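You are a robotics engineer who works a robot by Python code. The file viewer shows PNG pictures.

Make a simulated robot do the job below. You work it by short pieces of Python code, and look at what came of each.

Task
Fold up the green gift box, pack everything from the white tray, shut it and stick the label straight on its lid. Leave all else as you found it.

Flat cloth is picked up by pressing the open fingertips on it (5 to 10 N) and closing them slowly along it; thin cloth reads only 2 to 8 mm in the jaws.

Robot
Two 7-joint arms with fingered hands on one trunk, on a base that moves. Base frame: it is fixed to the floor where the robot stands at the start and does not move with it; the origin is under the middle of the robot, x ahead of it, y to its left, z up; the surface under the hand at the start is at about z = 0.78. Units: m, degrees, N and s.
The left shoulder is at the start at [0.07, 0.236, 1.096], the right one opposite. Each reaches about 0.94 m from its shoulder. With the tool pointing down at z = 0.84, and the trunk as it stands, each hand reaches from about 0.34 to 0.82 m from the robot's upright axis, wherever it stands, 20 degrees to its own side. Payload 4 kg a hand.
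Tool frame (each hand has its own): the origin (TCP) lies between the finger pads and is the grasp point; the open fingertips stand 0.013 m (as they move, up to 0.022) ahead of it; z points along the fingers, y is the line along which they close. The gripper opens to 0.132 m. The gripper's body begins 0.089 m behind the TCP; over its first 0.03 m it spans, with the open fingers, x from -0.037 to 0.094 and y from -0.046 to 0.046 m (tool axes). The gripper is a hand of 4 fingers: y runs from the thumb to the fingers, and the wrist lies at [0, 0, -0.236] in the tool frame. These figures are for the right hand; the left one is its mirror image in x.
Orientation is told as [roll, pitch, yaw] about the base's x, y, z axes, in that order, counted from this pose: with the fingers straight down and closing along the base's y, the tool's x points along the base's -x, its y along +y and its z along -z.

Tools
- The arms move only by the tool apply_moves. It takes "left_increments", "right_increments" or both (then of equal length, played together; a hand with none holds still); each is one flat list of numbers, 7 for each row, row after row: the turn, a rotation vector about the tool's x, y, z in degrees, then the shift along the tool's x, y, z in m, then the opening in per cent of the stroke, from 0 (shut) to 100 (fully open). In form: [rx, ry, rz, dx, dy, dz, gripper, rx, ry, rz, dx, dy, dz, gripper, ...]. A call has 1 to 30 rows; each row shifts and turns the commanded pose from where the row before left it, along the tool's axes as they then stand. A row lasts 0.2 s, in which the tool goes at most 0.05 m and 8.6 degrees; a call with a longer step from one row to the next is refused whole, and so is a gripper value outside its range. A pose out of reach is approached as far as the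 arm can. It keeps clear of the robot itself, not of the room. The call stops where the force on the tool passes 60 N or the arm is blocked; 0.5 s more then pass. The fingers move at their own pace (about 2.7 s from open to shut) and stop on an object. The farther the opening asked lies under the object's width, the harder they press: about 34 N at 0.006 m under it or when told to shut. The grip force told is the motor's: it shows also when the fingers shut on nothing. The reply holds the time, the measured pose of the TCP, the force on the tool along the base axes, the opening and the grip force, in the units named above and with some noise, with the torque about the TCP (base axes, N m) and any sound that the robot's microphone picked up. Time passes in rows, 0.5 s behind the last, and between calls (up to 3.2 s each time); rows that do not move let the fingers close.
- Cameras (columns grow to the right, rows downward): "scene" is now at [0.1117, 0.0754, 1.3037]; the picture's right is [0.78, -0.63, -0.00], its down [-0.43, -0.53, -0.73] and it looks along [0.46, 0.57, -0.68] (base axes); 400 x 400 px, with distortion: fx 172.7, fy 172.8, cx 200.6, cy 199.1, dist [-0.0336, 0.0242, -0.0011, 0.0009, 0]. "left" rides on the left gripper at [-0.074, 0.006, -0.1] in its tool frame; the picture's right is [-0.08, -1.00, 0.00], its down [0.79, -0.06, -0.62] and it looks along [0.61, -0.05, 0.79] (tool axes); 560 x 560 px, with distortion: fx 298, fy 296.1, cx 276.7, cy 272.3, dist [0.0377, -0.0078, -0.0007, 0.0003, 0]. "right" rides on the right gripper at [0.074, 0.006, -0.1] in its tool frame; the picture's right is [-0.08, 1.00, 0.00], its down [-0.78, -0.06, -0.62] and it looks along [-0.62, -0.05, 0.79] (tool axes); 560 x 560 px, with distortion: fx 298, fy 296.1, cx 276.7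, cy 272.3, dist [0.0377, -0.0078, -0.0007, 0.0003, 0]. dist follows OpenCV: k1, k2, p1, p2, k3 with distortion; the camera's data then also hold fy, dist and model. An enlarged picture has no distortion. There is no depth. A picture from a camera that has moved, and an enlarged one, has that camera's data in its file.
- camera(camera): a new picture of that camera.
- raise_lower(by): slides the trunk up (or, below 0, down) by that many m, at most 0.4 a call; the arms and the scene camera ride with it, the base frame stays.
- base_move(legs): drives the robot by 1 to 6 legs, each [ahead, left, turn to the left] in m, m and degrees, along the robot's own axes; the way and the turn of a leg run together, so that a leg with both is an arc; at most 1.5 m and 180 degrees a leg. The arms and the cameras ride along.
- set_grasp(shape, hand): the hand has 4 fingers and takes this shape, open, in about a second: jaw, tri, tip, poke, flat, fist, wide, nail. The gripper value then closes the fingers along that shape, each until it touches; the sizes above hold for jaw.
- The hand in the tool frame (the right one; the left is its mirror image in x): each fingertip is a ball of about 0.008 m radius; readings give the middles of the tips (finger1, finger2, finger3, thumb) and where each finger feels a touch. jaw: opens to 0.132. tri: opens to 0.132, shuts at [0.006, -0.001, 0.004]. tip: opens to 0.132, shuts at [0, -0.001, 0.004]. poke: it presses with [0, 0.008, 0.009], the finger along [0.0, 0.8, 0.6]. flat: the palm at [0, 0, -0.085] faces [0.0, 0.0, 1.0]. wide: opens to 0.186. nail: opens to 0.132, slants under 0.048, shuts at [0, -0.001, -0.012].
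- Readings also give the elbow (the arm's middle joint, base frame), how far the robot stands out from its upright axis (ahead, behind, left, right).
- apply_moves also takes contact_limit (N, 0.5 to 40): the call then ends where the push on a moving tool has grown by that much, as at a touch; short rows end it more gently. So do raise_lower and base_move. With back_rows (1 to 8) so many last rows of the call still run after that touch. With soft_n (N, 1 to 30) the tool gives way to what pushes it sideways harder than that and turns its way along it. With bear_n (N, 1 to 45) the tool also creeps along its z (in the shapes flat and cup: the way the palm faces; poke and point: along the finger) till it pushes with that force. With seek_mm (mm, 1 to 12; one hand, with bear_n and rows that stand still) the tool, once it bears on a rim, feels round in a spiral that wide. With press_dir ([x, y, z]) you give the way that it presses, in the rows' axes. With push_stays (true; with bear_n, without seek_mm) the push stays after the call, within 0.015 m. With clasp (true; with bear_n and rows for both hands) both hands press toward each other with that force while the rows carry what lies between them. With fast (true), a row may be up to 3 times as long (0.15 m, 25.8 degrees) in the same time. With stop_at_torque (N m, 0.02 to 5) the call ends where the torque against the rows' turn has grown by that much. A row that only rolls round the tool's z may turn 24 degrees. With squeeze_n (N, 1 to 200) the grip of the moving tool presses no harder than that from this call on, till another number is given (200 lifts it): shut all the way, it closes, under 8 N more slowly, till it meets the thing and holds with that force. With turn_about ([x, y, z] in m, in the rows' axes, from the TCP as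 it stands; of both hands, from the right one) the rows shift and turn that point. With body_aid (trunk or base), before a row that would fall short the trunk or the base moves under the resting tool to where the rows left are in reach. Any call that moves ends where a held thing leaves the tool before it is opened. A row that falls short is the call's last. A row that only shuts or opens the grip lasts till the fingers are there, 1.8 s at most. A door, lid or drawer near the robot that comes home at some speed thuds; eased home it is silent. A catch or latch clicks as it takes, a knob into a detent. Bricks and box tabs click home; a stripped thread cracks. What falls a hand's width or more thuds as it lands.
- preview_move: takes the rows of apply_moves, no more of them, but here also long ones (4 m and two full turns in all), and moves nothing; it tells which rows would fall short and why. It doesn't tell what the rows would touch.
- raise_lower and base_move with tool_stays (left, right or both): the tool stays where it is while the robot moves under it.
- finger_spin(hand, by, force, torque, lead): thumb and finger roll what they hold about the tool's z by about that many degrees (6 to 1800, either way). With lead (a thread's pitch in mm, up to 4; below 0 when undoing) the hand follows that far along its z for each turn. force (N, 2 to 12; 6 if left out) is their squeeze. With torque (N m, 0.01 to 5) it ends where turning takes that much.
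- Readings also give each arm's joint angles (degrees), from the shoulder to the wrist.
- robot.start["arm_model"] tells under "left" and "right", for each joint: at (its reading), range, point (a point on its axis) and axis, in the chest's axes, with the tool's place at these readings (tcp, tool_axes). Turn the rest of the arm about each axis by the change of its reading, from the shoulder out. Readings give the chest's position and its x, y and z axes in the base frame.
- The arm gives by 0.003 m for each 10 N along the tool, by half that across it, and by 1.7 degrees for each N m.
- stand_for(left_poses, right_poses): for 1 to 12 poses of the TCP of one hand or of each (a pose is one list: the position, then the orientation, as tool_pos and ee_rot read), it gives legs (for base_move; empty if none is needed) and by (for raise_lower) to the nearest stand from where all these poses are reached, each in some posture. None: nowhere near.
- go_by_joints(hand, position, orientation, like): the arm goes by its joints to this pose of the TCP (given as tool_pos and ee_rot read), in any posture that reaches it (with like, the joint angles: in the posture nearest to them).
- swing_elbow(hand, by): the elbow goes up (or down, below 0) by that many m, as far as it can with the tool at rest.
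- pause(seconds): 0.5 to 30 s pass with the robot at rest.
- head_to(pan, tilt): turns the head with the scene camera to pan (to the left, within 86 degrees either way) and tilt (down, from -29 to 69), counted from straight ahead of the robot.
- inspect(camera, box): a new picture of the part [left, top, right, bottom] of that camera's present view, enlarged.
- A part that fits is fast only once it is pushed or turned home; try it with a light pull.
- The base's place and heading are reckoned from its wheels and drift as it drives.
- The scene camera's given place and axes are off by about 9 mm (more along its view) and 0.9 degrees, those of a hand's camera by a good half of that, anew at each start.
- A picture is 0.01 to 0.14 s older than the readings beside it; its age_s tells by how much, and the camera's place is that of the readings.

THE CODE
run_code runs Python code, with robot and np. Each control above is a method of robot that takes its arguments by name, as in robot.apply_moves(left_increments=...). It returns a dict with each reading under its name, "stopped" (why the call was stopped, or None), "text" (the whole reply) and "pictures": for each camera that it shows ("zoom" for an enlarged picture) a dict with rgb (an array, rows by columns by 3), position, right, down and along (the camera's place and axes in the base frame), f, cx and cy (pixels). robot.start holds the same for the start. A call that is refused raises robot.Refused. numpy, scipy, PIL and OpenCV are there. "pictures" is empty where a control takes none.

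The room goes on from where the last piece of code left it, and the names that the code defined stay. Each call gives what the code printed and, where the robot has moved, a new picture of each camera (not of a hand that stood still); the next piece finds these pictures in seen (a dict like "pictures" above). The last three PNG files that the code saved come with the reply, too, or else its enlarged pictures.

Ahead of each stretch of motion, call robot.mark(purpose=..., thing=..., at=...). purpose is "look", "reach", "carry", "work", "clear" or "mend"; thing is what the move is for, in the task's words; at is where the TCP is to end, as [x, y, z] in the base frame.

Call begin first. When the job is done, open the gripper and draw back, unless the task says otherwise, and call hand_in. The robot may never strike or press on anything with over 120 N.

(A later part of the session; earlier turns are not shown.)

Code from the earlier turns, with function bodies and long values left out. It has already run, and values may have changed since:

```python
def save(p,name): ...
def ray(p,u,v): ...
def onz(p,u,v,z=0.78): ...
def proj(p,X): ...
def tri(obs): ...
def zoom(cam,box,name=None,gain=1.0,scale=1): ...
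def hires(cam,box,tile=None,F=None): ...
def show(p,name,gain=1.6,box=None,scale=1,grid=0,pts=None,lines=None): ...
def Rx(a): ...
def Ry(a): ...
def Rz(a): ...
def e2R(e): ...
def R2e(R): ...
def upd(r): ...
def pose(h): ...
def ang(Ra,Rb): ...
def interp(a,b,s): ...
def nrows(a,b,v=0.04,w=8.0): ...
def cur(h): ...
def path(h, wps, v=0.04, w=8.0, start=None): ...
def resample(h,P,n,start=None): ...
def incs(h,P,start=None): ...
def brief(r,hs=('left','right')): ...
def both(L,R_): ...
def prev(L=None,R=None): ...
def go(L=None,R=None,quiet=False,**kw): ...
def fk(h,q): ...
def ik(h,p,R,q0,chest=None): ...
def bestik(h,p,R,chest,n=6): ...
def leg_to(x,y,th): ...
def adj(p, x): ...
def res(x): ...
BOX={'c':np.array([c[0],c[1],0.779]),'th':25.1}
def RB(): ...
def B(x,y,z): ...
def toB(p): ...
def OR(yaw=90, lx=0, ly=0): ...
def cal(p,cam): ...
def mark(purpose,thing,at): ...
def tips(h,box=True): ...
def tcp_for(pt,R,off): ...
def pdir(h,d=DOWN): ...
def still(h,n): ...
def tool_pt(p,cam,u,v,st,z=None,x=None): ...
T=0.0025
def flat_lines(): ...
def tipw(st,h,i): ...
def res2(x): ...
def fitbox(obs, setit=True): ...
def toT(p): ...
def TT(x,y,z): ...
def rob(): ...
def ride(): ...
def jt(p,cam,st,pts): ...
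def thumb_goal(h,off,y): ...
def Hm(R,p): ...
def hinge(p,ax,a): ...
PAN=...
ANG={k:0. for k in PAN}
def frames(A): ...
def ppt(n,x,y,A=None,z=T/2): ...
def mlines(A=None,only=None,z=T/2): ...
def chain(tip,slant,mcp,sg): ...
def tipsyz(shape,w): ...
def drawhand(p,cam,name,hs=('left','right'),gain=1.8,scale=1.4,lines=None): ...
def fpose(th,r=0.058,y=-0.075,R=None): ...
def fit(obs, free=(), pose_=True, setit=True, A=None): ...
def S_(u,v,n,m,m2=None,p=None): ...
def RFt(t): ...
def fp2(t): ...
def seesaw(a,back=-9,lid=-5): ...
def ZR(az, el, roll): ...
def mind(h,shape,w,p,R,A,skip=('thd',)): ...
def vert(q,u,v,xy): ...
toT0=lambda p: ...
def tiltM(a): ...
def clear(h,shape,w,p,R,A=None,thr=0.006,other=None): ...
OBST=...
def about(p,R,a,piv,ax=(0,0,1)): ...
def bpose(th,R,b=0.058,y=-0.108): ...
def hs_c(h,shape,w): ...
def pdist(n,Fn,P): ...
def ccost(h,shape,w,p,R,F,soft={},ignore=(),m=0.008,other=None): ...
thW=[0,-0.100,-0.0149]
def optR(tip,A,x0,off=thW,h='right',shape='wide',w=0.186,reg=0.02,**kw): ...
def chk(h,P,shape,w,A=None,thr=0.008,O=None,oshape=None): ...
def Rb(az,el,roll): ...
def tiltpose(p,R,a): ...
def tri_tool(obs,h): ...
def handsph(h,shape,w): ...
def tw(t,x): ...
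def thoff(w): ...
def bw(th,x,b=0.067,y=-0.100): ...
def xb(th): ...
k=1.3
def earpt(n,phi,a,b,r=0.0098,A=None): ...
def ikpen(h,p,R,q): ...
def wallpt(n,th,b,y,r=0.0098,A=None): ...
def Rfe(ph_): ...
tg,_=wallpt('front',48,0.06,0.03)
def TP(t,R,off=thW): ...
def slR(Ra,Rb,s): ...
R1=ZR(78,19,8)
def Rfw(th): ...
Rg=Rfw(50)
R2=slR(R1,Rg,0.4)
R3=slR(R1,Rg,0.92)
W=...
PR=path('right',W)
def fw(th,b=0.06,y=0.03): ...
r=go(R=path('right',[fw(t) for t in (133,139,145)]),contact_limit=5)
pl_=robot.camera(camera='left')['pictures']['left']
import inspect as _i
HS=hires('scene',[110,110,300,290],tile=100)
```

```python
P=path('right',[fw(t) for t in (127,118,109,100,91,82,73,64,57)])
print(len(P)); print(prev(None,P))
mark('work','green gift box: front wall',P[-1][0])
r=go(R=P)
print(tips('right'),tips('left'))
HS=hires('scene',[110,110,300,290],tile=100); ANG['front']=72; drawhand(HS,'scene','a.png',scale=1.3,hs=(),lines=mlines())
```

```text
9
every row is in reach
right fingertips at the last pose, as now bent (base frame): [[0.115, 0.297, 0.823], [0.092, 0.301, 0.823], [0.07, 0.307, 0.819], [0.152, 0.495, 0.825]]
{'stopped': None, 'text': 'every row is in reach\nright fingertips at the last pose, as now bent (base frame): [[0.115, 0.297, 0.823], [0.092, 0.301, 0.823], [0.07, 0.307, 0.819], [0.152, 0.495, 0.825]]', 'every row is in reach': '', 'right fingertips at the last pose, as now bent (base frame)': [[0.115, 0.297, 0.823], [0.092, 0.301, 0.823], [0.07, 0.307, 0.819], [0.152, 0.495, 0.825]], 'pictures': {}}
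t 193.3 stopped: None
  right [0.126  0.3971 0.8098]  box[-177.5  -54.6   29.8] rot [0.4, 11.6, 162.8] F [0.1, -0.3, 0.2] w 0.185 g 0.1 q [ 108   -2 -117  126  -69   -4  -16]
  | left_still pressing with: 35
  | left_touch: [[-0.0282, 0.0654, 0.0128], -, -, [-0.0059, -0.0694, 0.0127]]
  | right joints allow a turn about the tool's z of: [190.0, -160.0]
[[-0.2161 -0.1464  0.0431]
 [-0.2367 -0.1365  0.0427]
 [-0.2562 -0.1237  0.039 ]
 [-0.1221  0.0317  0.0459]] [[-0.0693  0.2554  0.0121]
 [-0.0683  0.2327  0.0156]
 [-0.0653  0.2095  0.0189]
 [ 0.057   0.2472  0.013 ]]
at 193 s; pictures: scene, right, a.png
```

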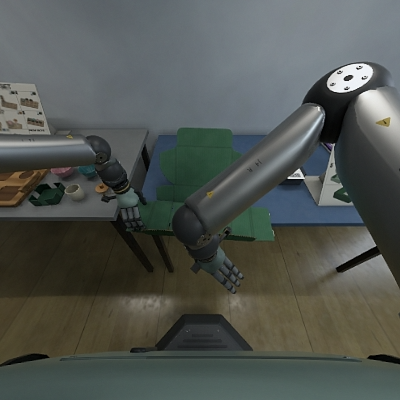

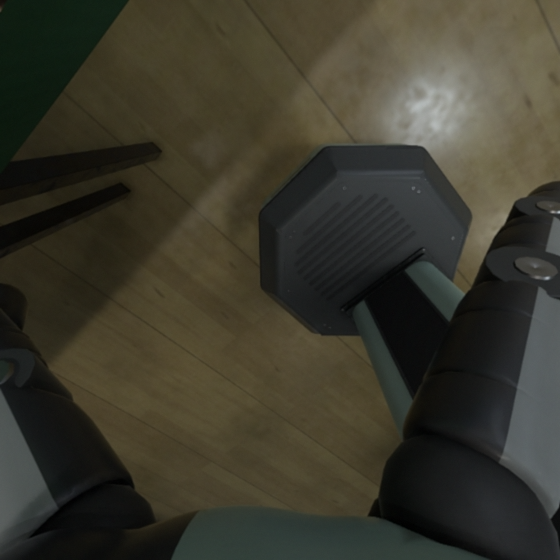

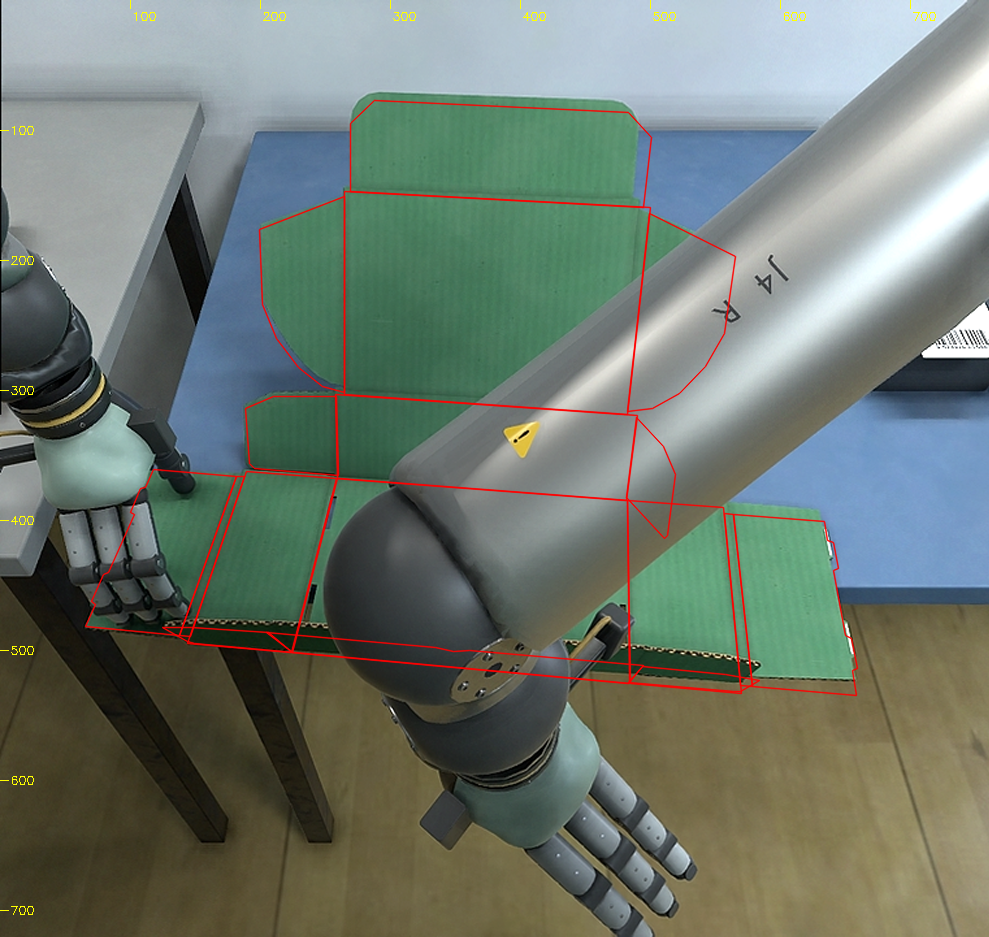

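```python
print(k)
k=1.3
show(HS,'b.png',1.3,box=[400,340,720,560],scale=3.2,grid=20) if False else None
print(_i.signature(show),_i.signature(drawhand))
drawhand(HS,'scene','a.png',scale=1.3,hs=(),lines=[])
from PIL import Image
im=Image.open('a.png'); print(im.size)
im.crop((540,480,900,720)).resize((1080,720),Image.LANCZOS).save('b.png')
im.crop((60,360,420,680)).resize((1080,960),Image.LANCZOS).save('c.png')
```

```text
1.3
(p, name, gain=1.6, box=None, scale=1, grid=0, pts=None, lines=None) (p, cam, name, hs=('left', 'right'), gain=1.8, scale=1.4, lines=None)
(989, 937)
at 193 s; pictures: a.png, b.png, c.png
```

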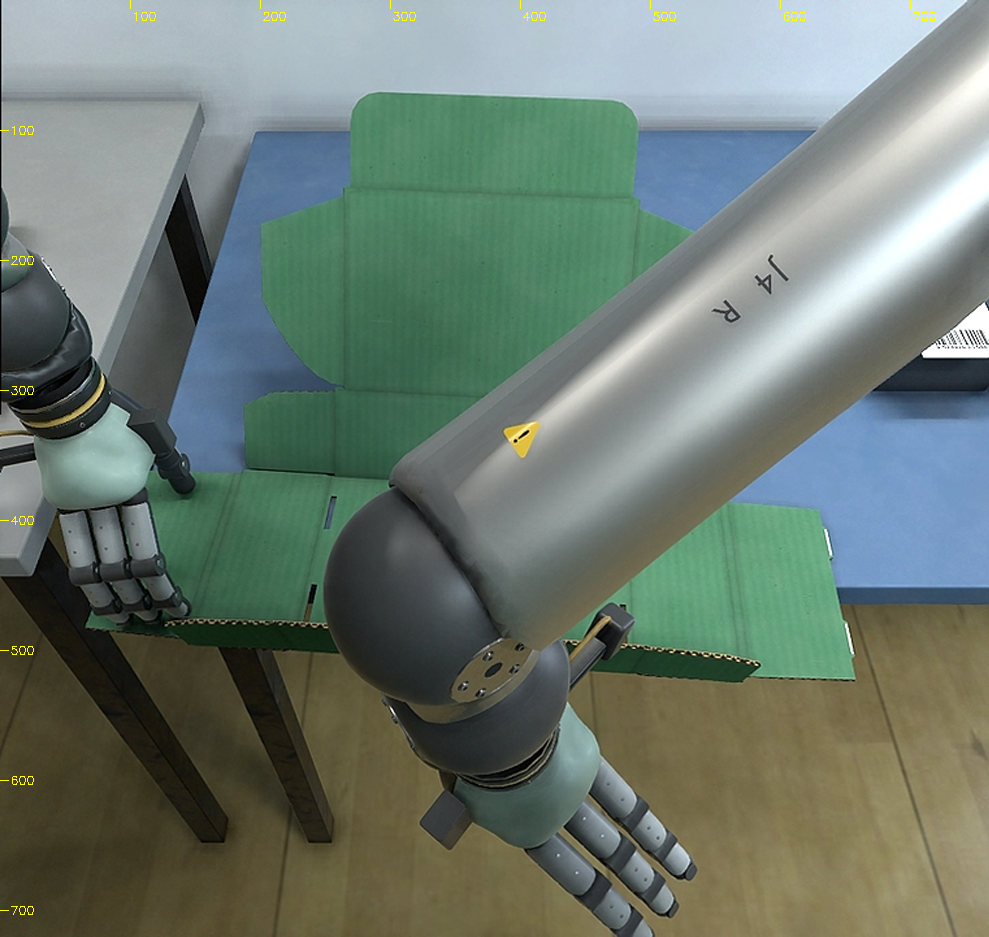

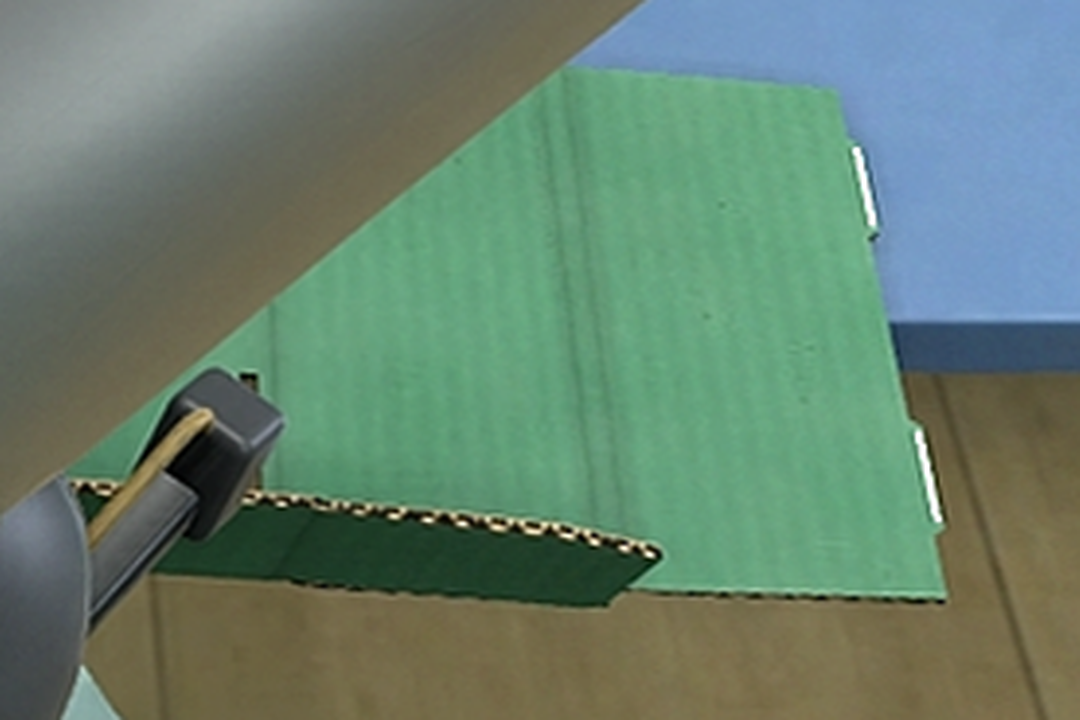

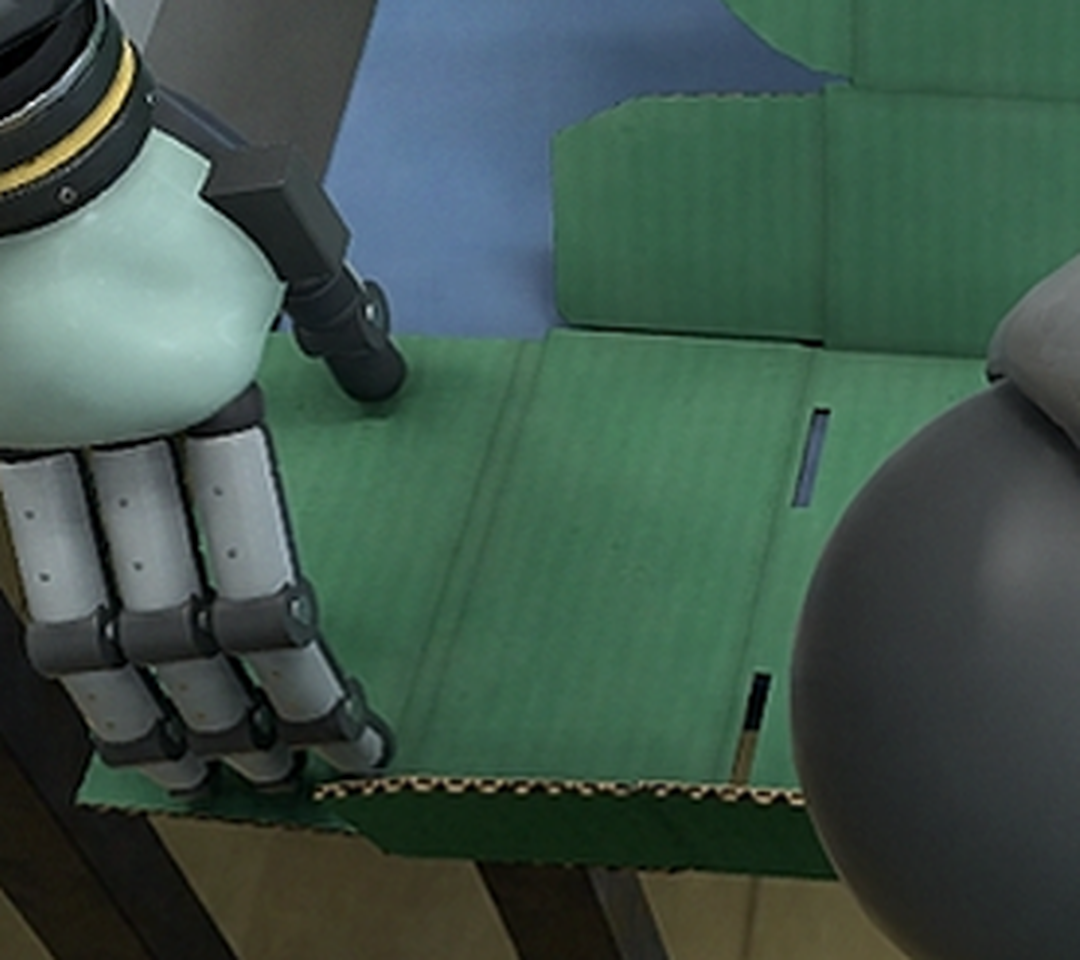

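```python
obs=[S_(818.7,510,'inR',(0.0775,-0.285)),S_(855,679.3,'inR',(-0.0775,-0.285)),S_(86,627.7,'inL',(-0.0775,0.285)),S_(244,470,'outL',(0.0836,0.2037)),
S_(334,496.7,'floor',(0.057,0.1193)),S_(327,528.7,'floor',(0.03,0.1193)),S_(314.3,585.3,'floor',(-0.03,0.1193)),
S_(760,664.3,'efR',(-0.142,-0.201,T/2)),S_(165,625,'efL',(-0.142,0.201,T/2)),S_(344,189,'lid',(0.321,0.116)),S_(638,200,'lid',(0.321,-0.116)),S_(335.3,389.3,'back',(0.16,0.1235))]
fit(obs,free=['front','back','lid','outR'])
drawhand(HS,'scene','a.png',scale=1.3,hs=(),lines=mlines())
def fe(ph_):
    b=np.interp(ph_,[0,90,135],[0.045,0.032,0.028]); t,Ax=earpt('efR',ph_,0.062,b); R=Rfe(ph_); return (TP(t,R),R,100,1),Ax,t
for ph_ in (-14,0,20,40,60,80,100,120,136):
    wp,Ax,t=fe(ph_); print(ph_,np.round(toB(t)*1000),clear('right','wide',0.186,wp[0],wp[1],Ax,0.008))
```

```text
moved [5.1 0.4] turned 1.4 table [  19. -274.] -4.1 {'front': 73.4, 'back': 55.2, 'lid': -1.4, 'outR': -0.7} res [0.9, 0.7, 0.3, 0.8, 2.2, 3.0, 1.8, 0.1, 0.5, 0.7, 0.4, 1.0]
-14 [-121. -180.   37.] ['efR~thd 0']
0 [-107. -185.   41.] ['efR~thd 0']
20 [ -85. -185.   45.] ['efR~thd 0']
40 [ -65. -178.   48.] ['efR~thd 0']
60 [ -48. -164.   50.] ['efR~thd 0']
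80 [ -37. -145.   50.] ['efR~thd 0']
100 [ -32. -123.   49.] ['efR~thd 1']
120 [ -35. -102.   46.] ['efR~thd 1']
136 [-43. -86.  43.] ['efR~thd 1']
at 193 s; pictures: a.png
```

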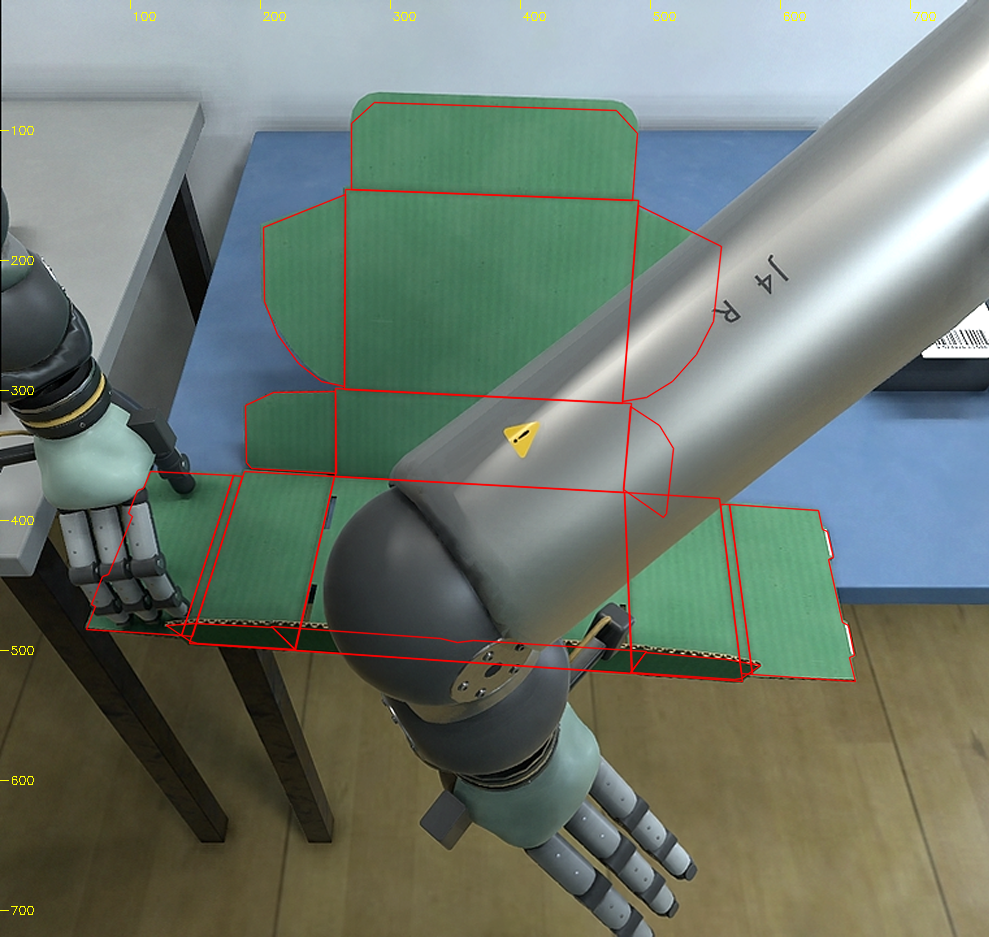

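```python
w0=fe(-14)[0]
P=path('right',[(w0[0],w0[1],100,6)]+[fe(p_)[0] for p_ in (0,12,24,36,48,60,72,84,96,108,118)])
print(len(P)); print(prev(None,P)['text'][:200])
chk('right',P[:7],'wide',0.186,thr=0.006)
mark('work','green gift box: front right ear',P[-1][0])
r=go(R=P)
print(tips('right'),tips('left'))
HS=hires('scene',[110,110,300,290],tile=100); drawhand(HS,'scene','a.png',scale=1.3,hs=(),lines=mlines(dict(ANG,efR=118)))
```

```text
17
every row is in reach
right fingertips at the last pose, as now bent (base frame): [[0.356, 0.209, 0.82], [0.334, 0.2, 0.822], [0.312, 0.193, 0.82], [0.282, 0.397, 0.829]]
every row is in reach
right fingertips at the last pose, as now bent (base frame): [[0.356, 0.209, 0.82], [0.334, 0.2, 0.822], [0.312, 0.193, 0.82], [0.282, 0.397, 0.829]]
right 6 ['efR~thd 0']
t 197.0 stopped: None
  right [0.3113 0.2971 0.8106]  box[ -41.2 -205.4   30.6] rot [-0.5, 5.8, -165.5] F [0.1, -0.8, -0.1] w 0.1854 g 0.0 q [ 105   38 -121  117  -65   -4  -96]
  | left_still pressing with: 35
  | left_touch: [[-0.0275, 0.0658, 0.0122], -, -, [-0.0059, -0.0683, 0.0133]]
  | right_touch: [-, -, -, [-0.0059, -0.1127, -0.0121]]
  | right joints allow a turn about the tool's z of: [270.0, -80.0]
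[[-0.0268 -0.3043  0.0402]
 [-0.0496 -0.3062  0.042 ]
 [-0.0731 -0.305   0.0407]
 [-0.0354 -0.1033  0.0486]] [[-0.067   0.2548  0.0124]
 [-0.0652  0.2329  0.0156]
 [-0.0629  0.2096  0.0188]
 [ 0.0604  0.2439  0.013 ]]
at 197 s; pictures: scene, right, a.png
```

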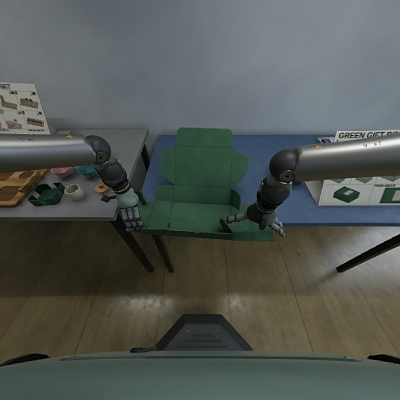

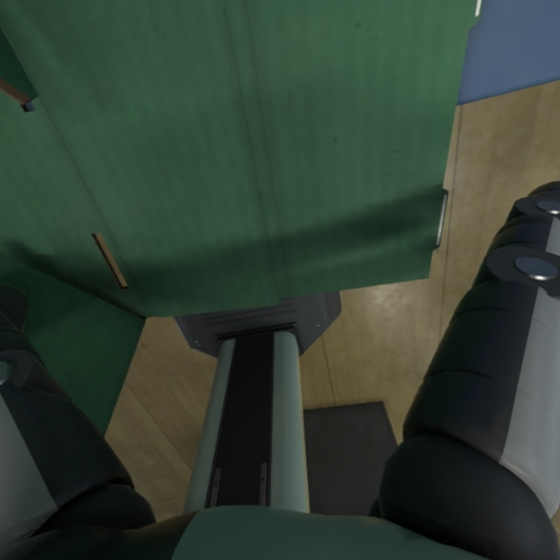

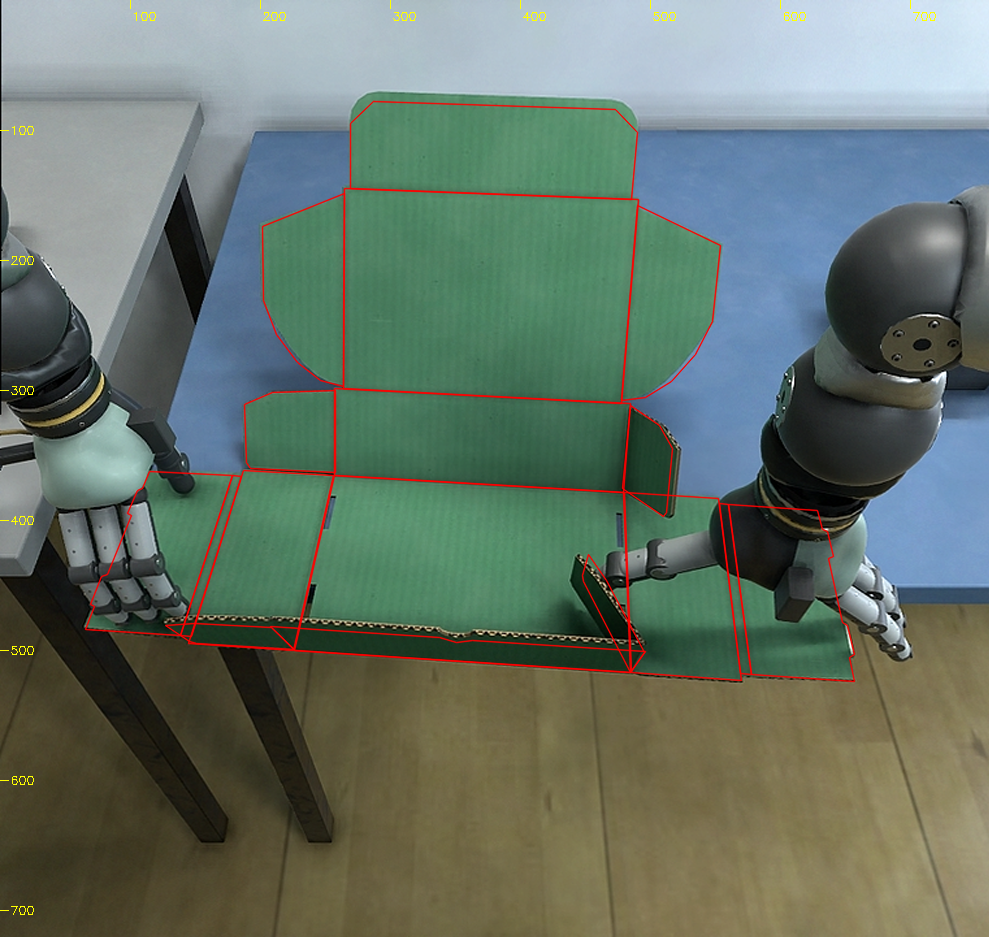

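```python
print(thW,OBST)
for w in (0.186,0.15,0.12,0.09,0.06,0.03,0.01):
    nm,C,rad=handsph('right','wide',w); print(w,[(n,np.round(c*1000).tolist(),round(r_*1000)) for n,c,r_ in zip(nm,C,rad) if n.startswith('th')][::2])
```

```text
[0, -0.1, -0.0149] [('table', (0, -1.38, -0.03), (0.68, 0, 0)), ('grey', (0, 0.058, 0), (0.7, 1, 0.031)), ('disp', (0.21, -0.757, 0), (0.325, -0.638, 0.076)), ('label', (0.175, -0.73, 0.076), (0.29, -0.654, 0.081)), ('card', (0.086, -1.21, 0), (0.275, -0.79, 0.1)), ('card2', (0.12, -1.21, 0.1), (0.24, -0.79, 0.27))]
0.186 [('thd', [0.0, -100.0, -15.0], 9), ('thd', [0.0, -90.0, -26.0], 10), ('thm', [0.0, -79.0, -41.0], 11), ('thp', [0.0, -67.0, -60.0], 12), ('thp', [0.0, -47.0, -75.0], 13)]
0.15 [('thd', [0.0, -85.0, -2.0], 9), ('thd', [0.0, -80.0, -17.0], 10), ('thm', [0.0, -71.0, -33.0], 11), ('thp', [0.0, -59.0, -52.0], 12), ('thp', [0.0, -43.0, -71.0], 13)]
0.12 [('thd', [0.0, -70.0, 4.0], 9), ('thd', [0.0, -70.0, -11.0], 10), ('thm', [0.0, -65.0, -29.0], 11), ('thp', [0.0, -56.0, -49.0], 12), ('thp', [0.0, -41.0, -69.0], 13)]
0.09 [('thd', [0.0, -55.0, 4.0], 9), ('thd', [0.0, -58.0, -11.0], 10), ('thm', [0.0, -59.0, -30.0], 11), ('thp', [0.0, -59.0, -52.0], 12), ('thp', [0.0, -43.0, -71.0], 13)]
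0.06 [('thd', [0.0, -40.0, 4.0], 9), ('thd', [0.0, -46.0, -10.0], 10), ('thm', [0.0, -51.0, -28.0], 11), ('thp', [0.0, -56.0, -49.0], 12), ('thp', [0.0, -42.0, -70.0], 13)]
0.03 [('thd', [0.0, -25.0, 4.0], 9), ('thd', [0.0, -34.0, -8.0], 10), ('thm', [0.0, -42.0, -25.0], 11), ('thp', [0.0, -50.0, -46.0], 12), ('thp', [0.0, -38.0, -68.0], 13)]
0.01 [('thd', [0.0, -15.0, 4.0], 9), ('thd', [0.0, -26.0, -7.0], 10), ('thm', [0.0, -35.0, -22.0], 11), ('thp', [0.0, -44.0, -43.0], 12), ('thp', [0.0, -35.0, -66.0], 13)]
at 197 s; pictures: none, as the robot has not moved
```

```python
Z=hires('scene',[212,175,252,245],tile=70)
print(Z['rgb'].shape)
drawhand(Z,'scene','a.png',scale=3.0 if Z['rgb'].shape[0]<400 else 1.3,hs=(),lines=[])
```

```text
(400, 400, 3)
at 197 s; pictures: a.png
```

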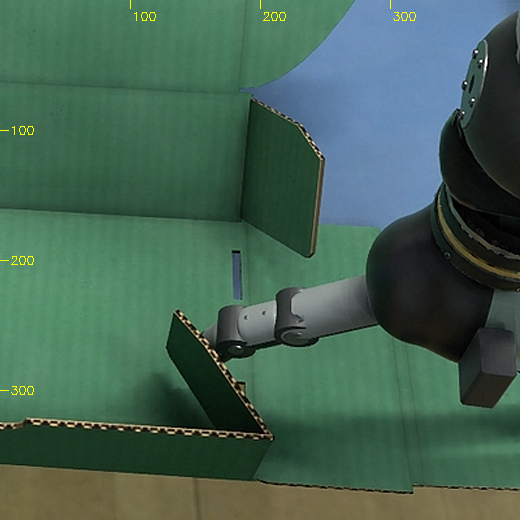

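```python
ANG['efR']=122; ANG['outR']=0
ob2=[S_(253,98,'ebR',(0.158,-0.123,T/2),p=Z),S_(300,126,'ebR',(0.154,-0.1765,T/2),p=Z),S_(322,158,'ebR',(0.142,-0.201,T/2),p=Z),S_(312,255,'ebR',(0.088,-0.2,T/2),p=Z),S_(243,221,'floor',(0.0836,-0.124),p=Z),
S_(177,312,'efR',(-0.142,-0.201,T/2),p=Z),S_(167,347,'efR',(-0.088,-0.2,T/2),p=Z),S_(272,438,'front',(-0.16,-0.1235,T/2),p=Z),S_(412,491,'outR',(-0.0836,-0.2037),p=Z),S_(257,481,'floor',(-0.0836,-0.124,0),p=Z)]
ob1=[S_(818.7,510,'inR',(0.0775,-0.285)),S_(855,679.3,'inR',(-0.0775,-0.285)),S_(86,627.7,'inL',(-0.0775,0.285)),S_(244,470,'outL',(0.0836,0.2037)),S_(344,189,'lid',(0.321,0.116)),S_(638,200,'lid',(0.321,-0.116)),S_(335.3,389.3,'back',(0.16,0.1235))]
fit(ob1+ob2,free=['front','back','lid','ebR','efR'])
drawhand(Z,'scene','a.png',scale=1.3,hs=(),lines=mlines())
for n,pts in (('ebR',[(0.154,-0.1765),(0.142,-0.201),(0.088,-0.2)]),('efR',[(-0.154,-0.1765),(-0.142,-0.201),(-0.088,-0.2)])):
    print(n,[np.round(ppt(n,*q,dict(ANG,**{n:90}))*1000,1).tolist() for q in pts])
Aup=dict(ANG,front=88,back=88,efR=90,ebR=90)
for yaw in (120,135,150,165):
  for c in ((0.012,0.05),(0.02,0.055)):
    R_=OR(yaw,0,-8); p_=B(c[0],c[1],0.017)
    print(yaw,c,clear('left','wide',0.108,p_,R_,Aup,0.012))
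```

```text
moved [-0.5 -0.4] turned -0.1 table [  18. -274.] -4.2 {'front': 77.2, 'back': 55.5, 'lid': -2.4, 'ebR': 66.8, 'efR': 123.5} res [1.5, 0.9, 0.9, 1.0, 0.8, 0.5, 1.2, 0.8, 0.5, 0.3, 0.5, 0.9, 0.4, 2.9, 1.0, 0.6, 2.3]
ebR [[79.3, -123.0, 89.6], [52.3, -123.0, 93.5], [22.6, -123.0, 48.5]]
efR [[-47.0, -123.0, 81.7], [-20.4, -123.0, 75.4], [-9.5, -123.0, 22.5]]
120 (0.012, 0.05) ['floor~thd -3', 'back~thm 4', 'table~thd -1']
120 (0.02, 0.055) ['floor~thd -3', 'back~thm -4', 'lid~thp 7', 'table~thd -1']
135 (0.012, 0.05) ['floor~thd -5', 'table~thd -3']
135 (0.02, 0.055) ['floor~thd -5', 'back~thm 7', 'table~thd -3']
150 (0.012, 0.05) ['floor~thd -6', 'outL~thd 11', 'table~thd -4']
150 (0.02, 0.055) ['floor~thd -6', 'lid~blk 10', 'outL~thd 6', 'table~thd -4']
165 (0.012, 0.05) ['floor~thd -7', 'outL~thd 5', 'table~thd -5']
165 (0.02, 0.055) ['floor~thd -7', 'lid~blk 5', 'outL~thd -0', 'table~thd -5']
at 197 s; pictures: a.png
```

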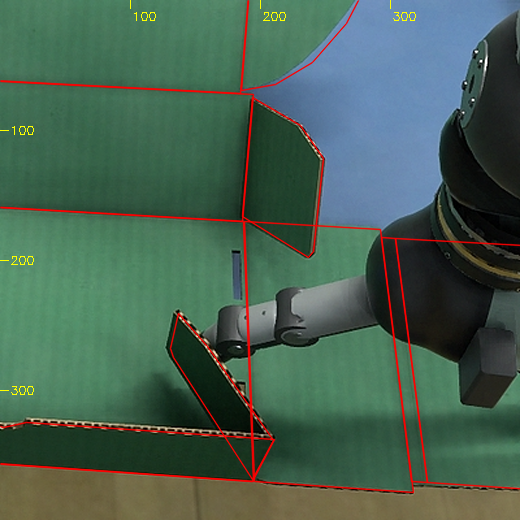

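```python
ANG['front']=75
P=path('right',[fe(p_)[0] for p_ in (124,130)])
mark('work','green gift box: front right ear',P[-1][0])
r=go(R=P,contact_limit=2.0)
print(tips('right')[3])
P=path('right',[fe(p_)[0] for p_ in (116,100,84,68,52)])
mark('clear','green gift box: front right ear',P[-1][0])
r=go(R=P)
Z=hires('scene',[212,175,252,245],tile=70); ANG['efR']=70
drawhand(Z,'scene','a.png',scale=1.3,hs=(),lines=mlines())
```

```text
t 198.1 stopped: None
  right [0.3059 0.3092 0.8073]  box[ -41.5 -191.9   27.3] rot [-0.6, 6.4, -163.8] F [0.2, -0.4, 0.5] w 0.1854 g 0.1 q [ 104   36 -120  117  -65   -5  -96]
  | left_still pressing with: 35
  | left_touch: [[-0.0279, 0.0657, 0.0129], -, -, [-0.0064, -0.0693, 0.013]]
  | right_touch: [-, -, -, [-0.0064, -0.1133, -0.0125]]
  | right joints allow a turn about the tool's z of: [270.0, -80.0]
[-0.0391 -0.0897  0.0454]
t 199.6 stopped: None
  right [0.292  0.2273 0.8109]  box[ -81.1 -264.9   30.9] rot [-1.8, 7.0, -178.5] F [0.6, -0.1, 0.1] w 0.1854 g 0.0 q [ 107   51 -123  127  -66  -10  -86]
  | left_still pressing with: 35
  | left_touch: [[-0.0278, 0.0665, 0.0128], -, -, [-0.0057, -0.0701, 0.0135]]
  | right joints allow a turn about the tool's z of: [260.0, -90.0]
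at 200 s; pictures: scene, right, a.png
```

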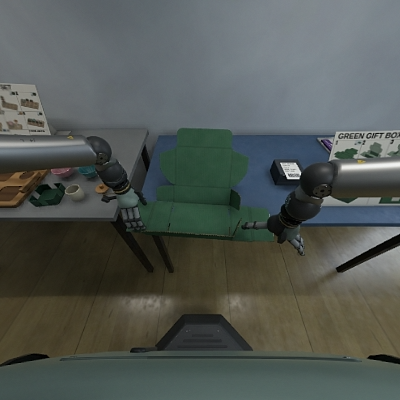

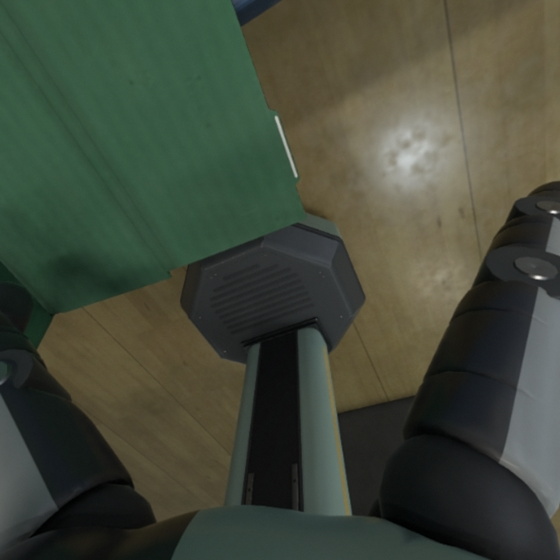

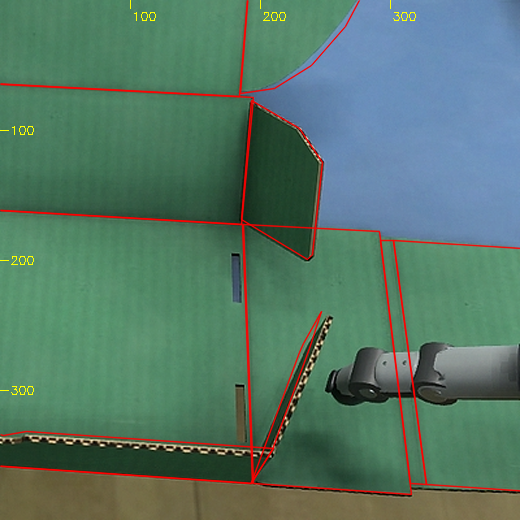

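```python
ANG.update(front=72,efR=66)
def flap(side,g,al,r_,X,off=0.0098):
    # thumb ball centre on the outside of the inner wall; r_ from the second crease
    sy=1 if side=='L' else -1; Ax=dict(ANG); Ax.update({'out'+side:g,'sp'+side:al/2,'in'+side:al/2})
    return B(*ppt('in'+side,X,sy*(0.2115+r_),Ax,z=-off)),Ax
def rollwp(g,al,r_,X,yaw,lx,ly,w,side='R'):
    t,Ax=flap(side,g,al,r_,X); R=OR(yaw,lx,ly); return (TP(t,R,thoff(w)),R,w/0.186*100,1),Ax,t
print(thoff(0.186),thW)
Rh=OR(172,8,13)
tH0=B(-0.036,-0.303,-0.020); tH1=B(-0.036,-0.276,-0.020)
# g, alpha, r, X, yaw,lx,ly,w
RL=[(-1.0,0,.063,-.036,172,8,13,.186),(6,0,.063,-.036,172,8,13,.186),(14,0,.062,-.036,172,8,13,.186),(24,0,.060,-.035,173,8,13,.186),(35,0,.057,-.034,174,8,13,.176),(46,0,.054,-.033,175,8,13,.165),(57,0,.051,-.032,176,8,13,.154),(68,0,.048,-.031,177,8,14,.143),(78,0,.046,-.03,178,8,15,.132),(87,2,.046,-.029,179,8,16,.121),(93,8,.047,-.028,180,8,18,.11),(94,22,.048,-.027,180,8,20,.099),(94,36,.049,-.026,180,8,22,.088),(93,50,.05,-.025,180,8,24,.078)]
for q in RL:
    wp,Ax,t=rollwp(*q); Ax.update(efR=max(66,min(q[0],95)),ebR=max(66,min(q[0],95))); f_=tipsyz('wide',q[-1])[0]
    print(q[:2],np.round(toB(t)*1000),'fing',np.round(toB(wp[0]+wp[1]@np.array([0,f_[0],f_[1]]))*1000),clear('right','wide',q[-1],wp[0],wp[1],Ax,0.006))
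PR=path('right',[(TP(B(-0.045,-0.27,0.035),Rh),slR(pose('right')[1],Rh,.8),100),(TP(B(-0.038,-0.302,0.016),Rh),Rh,100),(TP(tH0,Rh),Rh,100,2)])
chk('right',PR,'wide',0.186,thr=0.004)
RLf=OR(135,0,0); pLf=B(0.012,0.05,0.020)
p0,R0,g0=cur('left')
PL=path('left',[(p0+[0,0,0.03],R0,g0,1),(B(0.008,0.09,0.042),slR(R0,RLf,.85),g0),(pLf+[0,0,0.012],RLf,g0,1),(pLf,RLf,g0,1)])
chk('left',PL,'wide',0.108,thr=0.006)
print(len(PL),len(PR)); prev(PL,PR);
full=path('right',[(TP(tH1,Rh),Rh,100,2)]+[rollwp(*q)[0] for q in RL],start=PR[-1]); print(len(full)); prev(None,PR+full);
```

```text
[0, -0.09999999999999999, np.float64(-0.015)] [0, -0.1, -0.0149]
(-1.0, 0) [ -36. -274.  -12.] fing [ -57. -468.  -64.] ['inR~thd -9']
(6, 0) [ -36. -275.    6.] fing [ -57. -468.  -45.] ['inR~thd -7']
(14, 0) [ -36. -272.   27.] fing [ -57. -465.  -25.] ['inR~thd -6']
(24, 0) [ -35. -263.   51.] fing [ -53. -457.    0.] ['inR~thd -3']
(35, 0) [ -34. -249.   75.] fing [ -47. -433.   27.] ['inR~thm -3']
(46, 0) [ -33. -230.   95.] fing [ -43. -405.   51.] ['inR~thm -1']
(57, 0) [ -32. -209.  111.] fing [ -38. -373.   70.] ['inR~thd 1']
(68, 0) [ -31. -185.  122.] fing [ -34. -341.   81.] ['inR~thd 0']
(78, 0) [ -30. -163.  129.] fing [ -30. -308.   89.] ['inR~thd 1']
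(87, 2) [ -29. -141.  134.] fing [ -26. -274.   95.] ['inR~thd 1']
(93, 8) [ -28. -121.  136.] fing [ -22. -243.   96.] ['inR~thd 1']
(94, 22) [ -27. -106.  136.] fing [ -21. -215.   95.] ['inR~thd 1']
(94, 36) [-26. -93. 132.] fing [ -20. -191.   92.] ['inR~thd 0']
(93, 50) [-25. -83. 126.] fing [ -19. -171.   87.] ['inR~thd 1']
left 7 ['floor~thd 4']
8 6
every row is in reach
left fingertips at the last pose, as now bent (base frame): [[0.226, 0.509, 0.779], [0.247, 0.499, 0.781], [0.267, 0.489, 0.781], [0.302, 0.611, 0.782]]
right fingertips at the last pose, as now bent (base frame): [[0.411, 0.026, 0.708], [0.389, 0.017, 0.709], [0.367, 0.012, 0.707], [0.346, 0.208, 0.761]]
16
every row is in reach
right fingertips at the last pose, as now bent (base frame): [[0.359, 0.296, 0.861], [0.338, 0.285, 0.86], [0.317, 0.276, 0.857], [0.268, 0.454, 0.945]]
at 200 s; pictures: scene
```

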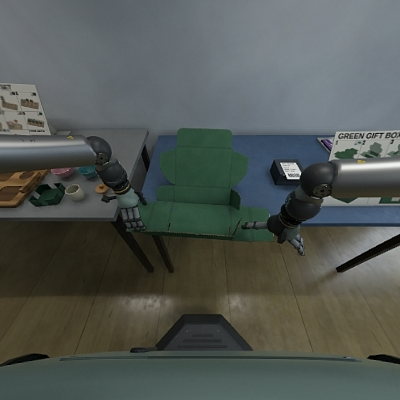

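```python
up=np.array([0,0,0.013])
PL=path('left',[(p0+[0,0,0.036],R0,g0,1),(B(0.008,0.09,0.040)+up,slR(R0,RLf,.85),g0),(pLf+up+[0,0,0.008],RLf,g0,1),(pLf+up,RLf,g0,1)])
PR=path('right',[(TP(B(-0.045,-0.27,0.035),Rh),slR(pose('right')[1],Rh,.8),100,4),(TP(B(-0.038,-0.302,0.016),Rh),Rh,100,2),(TP(tH0,Rh),Rh,100,2)])
mark('reach','green gift box: floor and right side flap',PR[-1][0])
r=go(L=PL,R=PR)
print(tips('right'),tips('left'))
HS=hires('scene',[110,110,300,290],tile=100); drawhand(HS,'scene','a.png',scale=1.3,hs=(),lines=mlines())
```

```text
t 201.7 stopped: None
  left [0.2729 0.5527 0.8024]  box[ 6.1 49.2 22.4] rot [-0.8, 1.0, 154.1] F [-2.9, -0.8, 7.5] w 0.1079 g 0.0 q [  98   15 -113   89  -68    6   25]
  right [0.3683 0.118  0.7301]  box[ -44.3 -393.   -49.9] rot [-17.8, 6.7, -168.8] F [-1.0, -4.1, 19.3] w 0.1854 g 0.1 q [  92   76 -121  106  -45    2 -142]
  | left_touch: [-, -, -, [0.0055, -0.0719, 0.012]]
  | right_touch: [-, -, -, [-0.0035, -0.1161, -0.0152]]
  | left joints allow a turn about the tool's z of: [210.0, -150.0]
  | right joints allow a turn about the tool's z of: [310.0, -30.0]
[[-0.0319 -0.4908 -0.069 ]
 [-0.0547 -0.4925 -0.0689]
 [-0.0782 -0.4903 -0.0708]
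 [-0.038  -0.2983  0.0003]] [[-0.0537  0.0214  0.0152]
 [-0.0379  0.0052  0.0164]
 [-0.021  -0.0114  0.0163]
 [ 0.0521  0.0953  0.0205]]
at 202 s; pictures: scene, right, left, a.png
```

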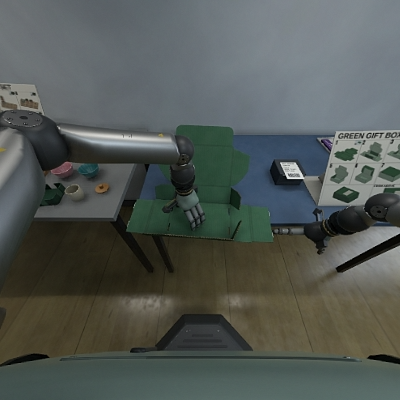

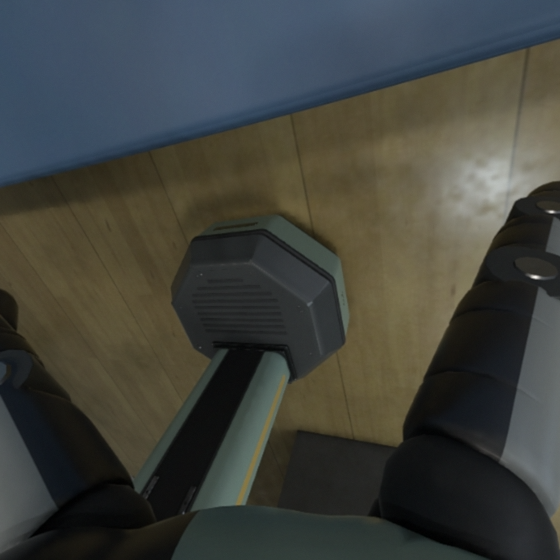

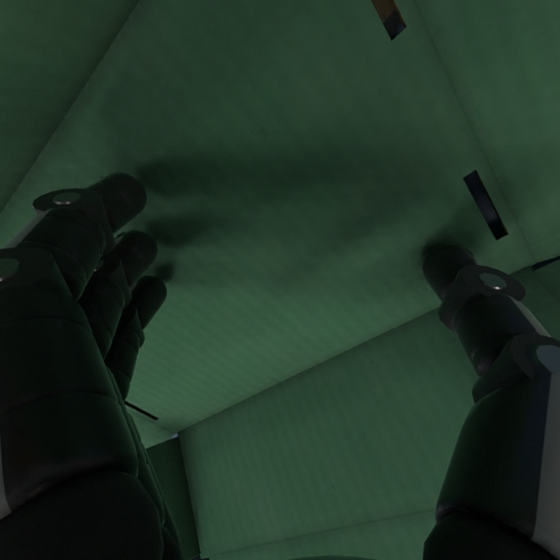

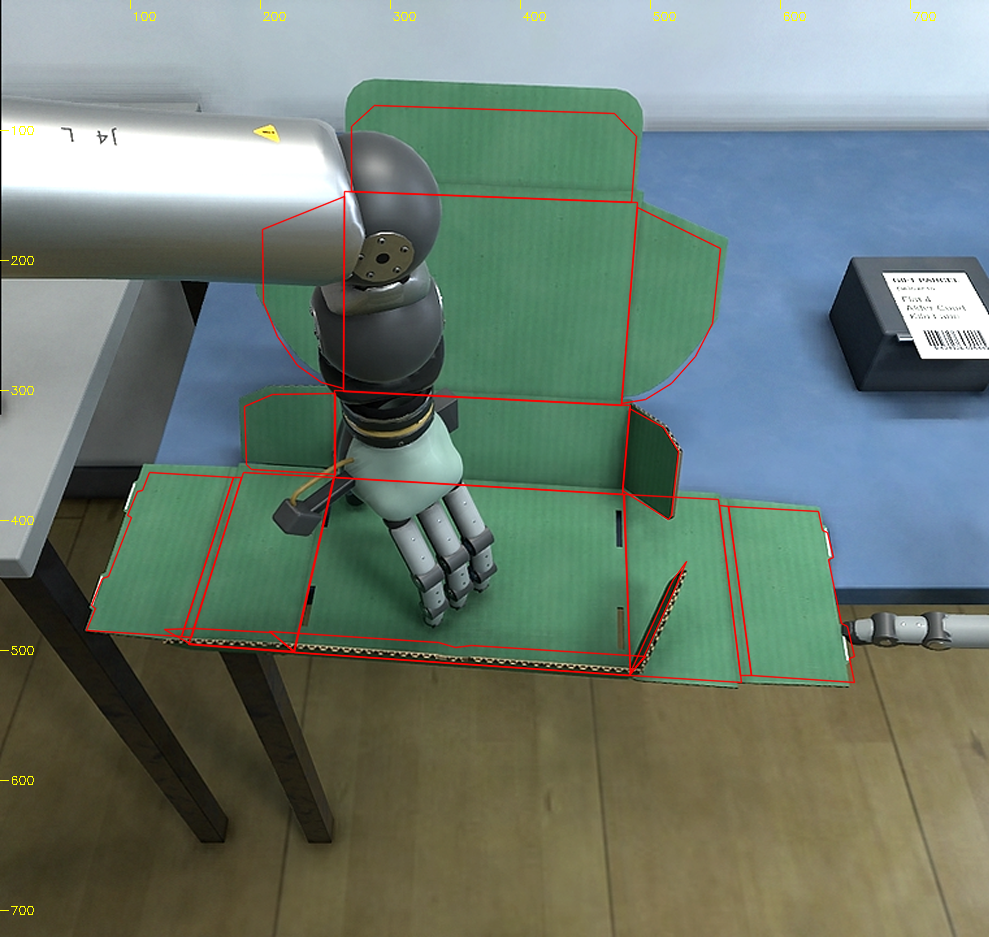

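```python
p,R,g=cur('right'); d=lambda x,y,z:RB()@np.array([x,y,z])
P=[(p+d(0,-0.002,0.012),R,g),(p+d(0,-0.007,0.022),R,g),(p+d(0,-0.015,0.020),R,g),(p+d(0,-0.016,0.008),R,g),(p+d(0,-0.016,-0.003),R,g)]
mark('mend','green gift box: right side flap',P[-1][0])
r=go(R=P)
print(tips('right'),tips('left'))
mark('work','green gift box: hold the floor',B(0.012,0.05,0.0155))
r=go(L=still('left',3),bear_n=28,push_stays=True,press_dir=pdir('left'))
print(tips('left'))
HS=hires('scene',[110,110,300,290],tile=100); drawhand(HS,'scene','a.png',scale=1.3,hs=(),lines=mlines())
```

```text
t 204.1 stopped: None
  right [0.3717 0.1019 0.7206]  box[ -46.3 -409.3  -59.4] rot [-14.0, 5.9, -168.8] F [0.2, -0.4, 0.2] w 0.1853 g 0.0 q [  91   76 -121  105  -47    0 -142]
  | right joints allow a turn about the tool's z of: [310.0, -30.0]
[[-0.035  -0.5082 -0.0726]
 [-0.0578 -0.5098 -0.0718]
 [-0.0813 -0.5074 -0.0733]
 [-0.0382 -0.3151 -0.0188]] [[-0.0513  0.0241  0.0121]
 [-0.0356  0.0078  0.0133]
 [-0.0188 -0.0089  0.0132]
 [ 0.0538  0.096   0.0152]]
t 205.2 stopped: None
  left [0.2736 0.5548 0.7962]  box[ 7.4 51.  16.2] rot [0.2, 0.6, 153.8] F [-2.9, 2.9, 27.5] w 0.1073 g 0.1 q [  97   15 -113   87  -68    7   23]
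  | left_mean force: [-1.61, 1.44, 18.13]
  | left_still pressing with: 28
  | left_touch: [[-0.0264, 0.0667, 0.0127], [-0.0034, 0.0669, 0.0132], [0.0193, 0.0666, 0.0122], [-0.0041, -0.0697, 0.0127]]
  | right_mean force: [-0.11, 0.0, 0.0]
  | left joints allow a turn about the tool's z of: [210.0, -150.0]
[[-0.0519  0.0233  0.0112]
 [-0.0369  0.0071  0.0113]
 [-0.0201 -0.0095  0.0111]
 [ 0.0525  0.0953  0.0126]]
at 205 s; pictures: scene, right, left, a.png
```

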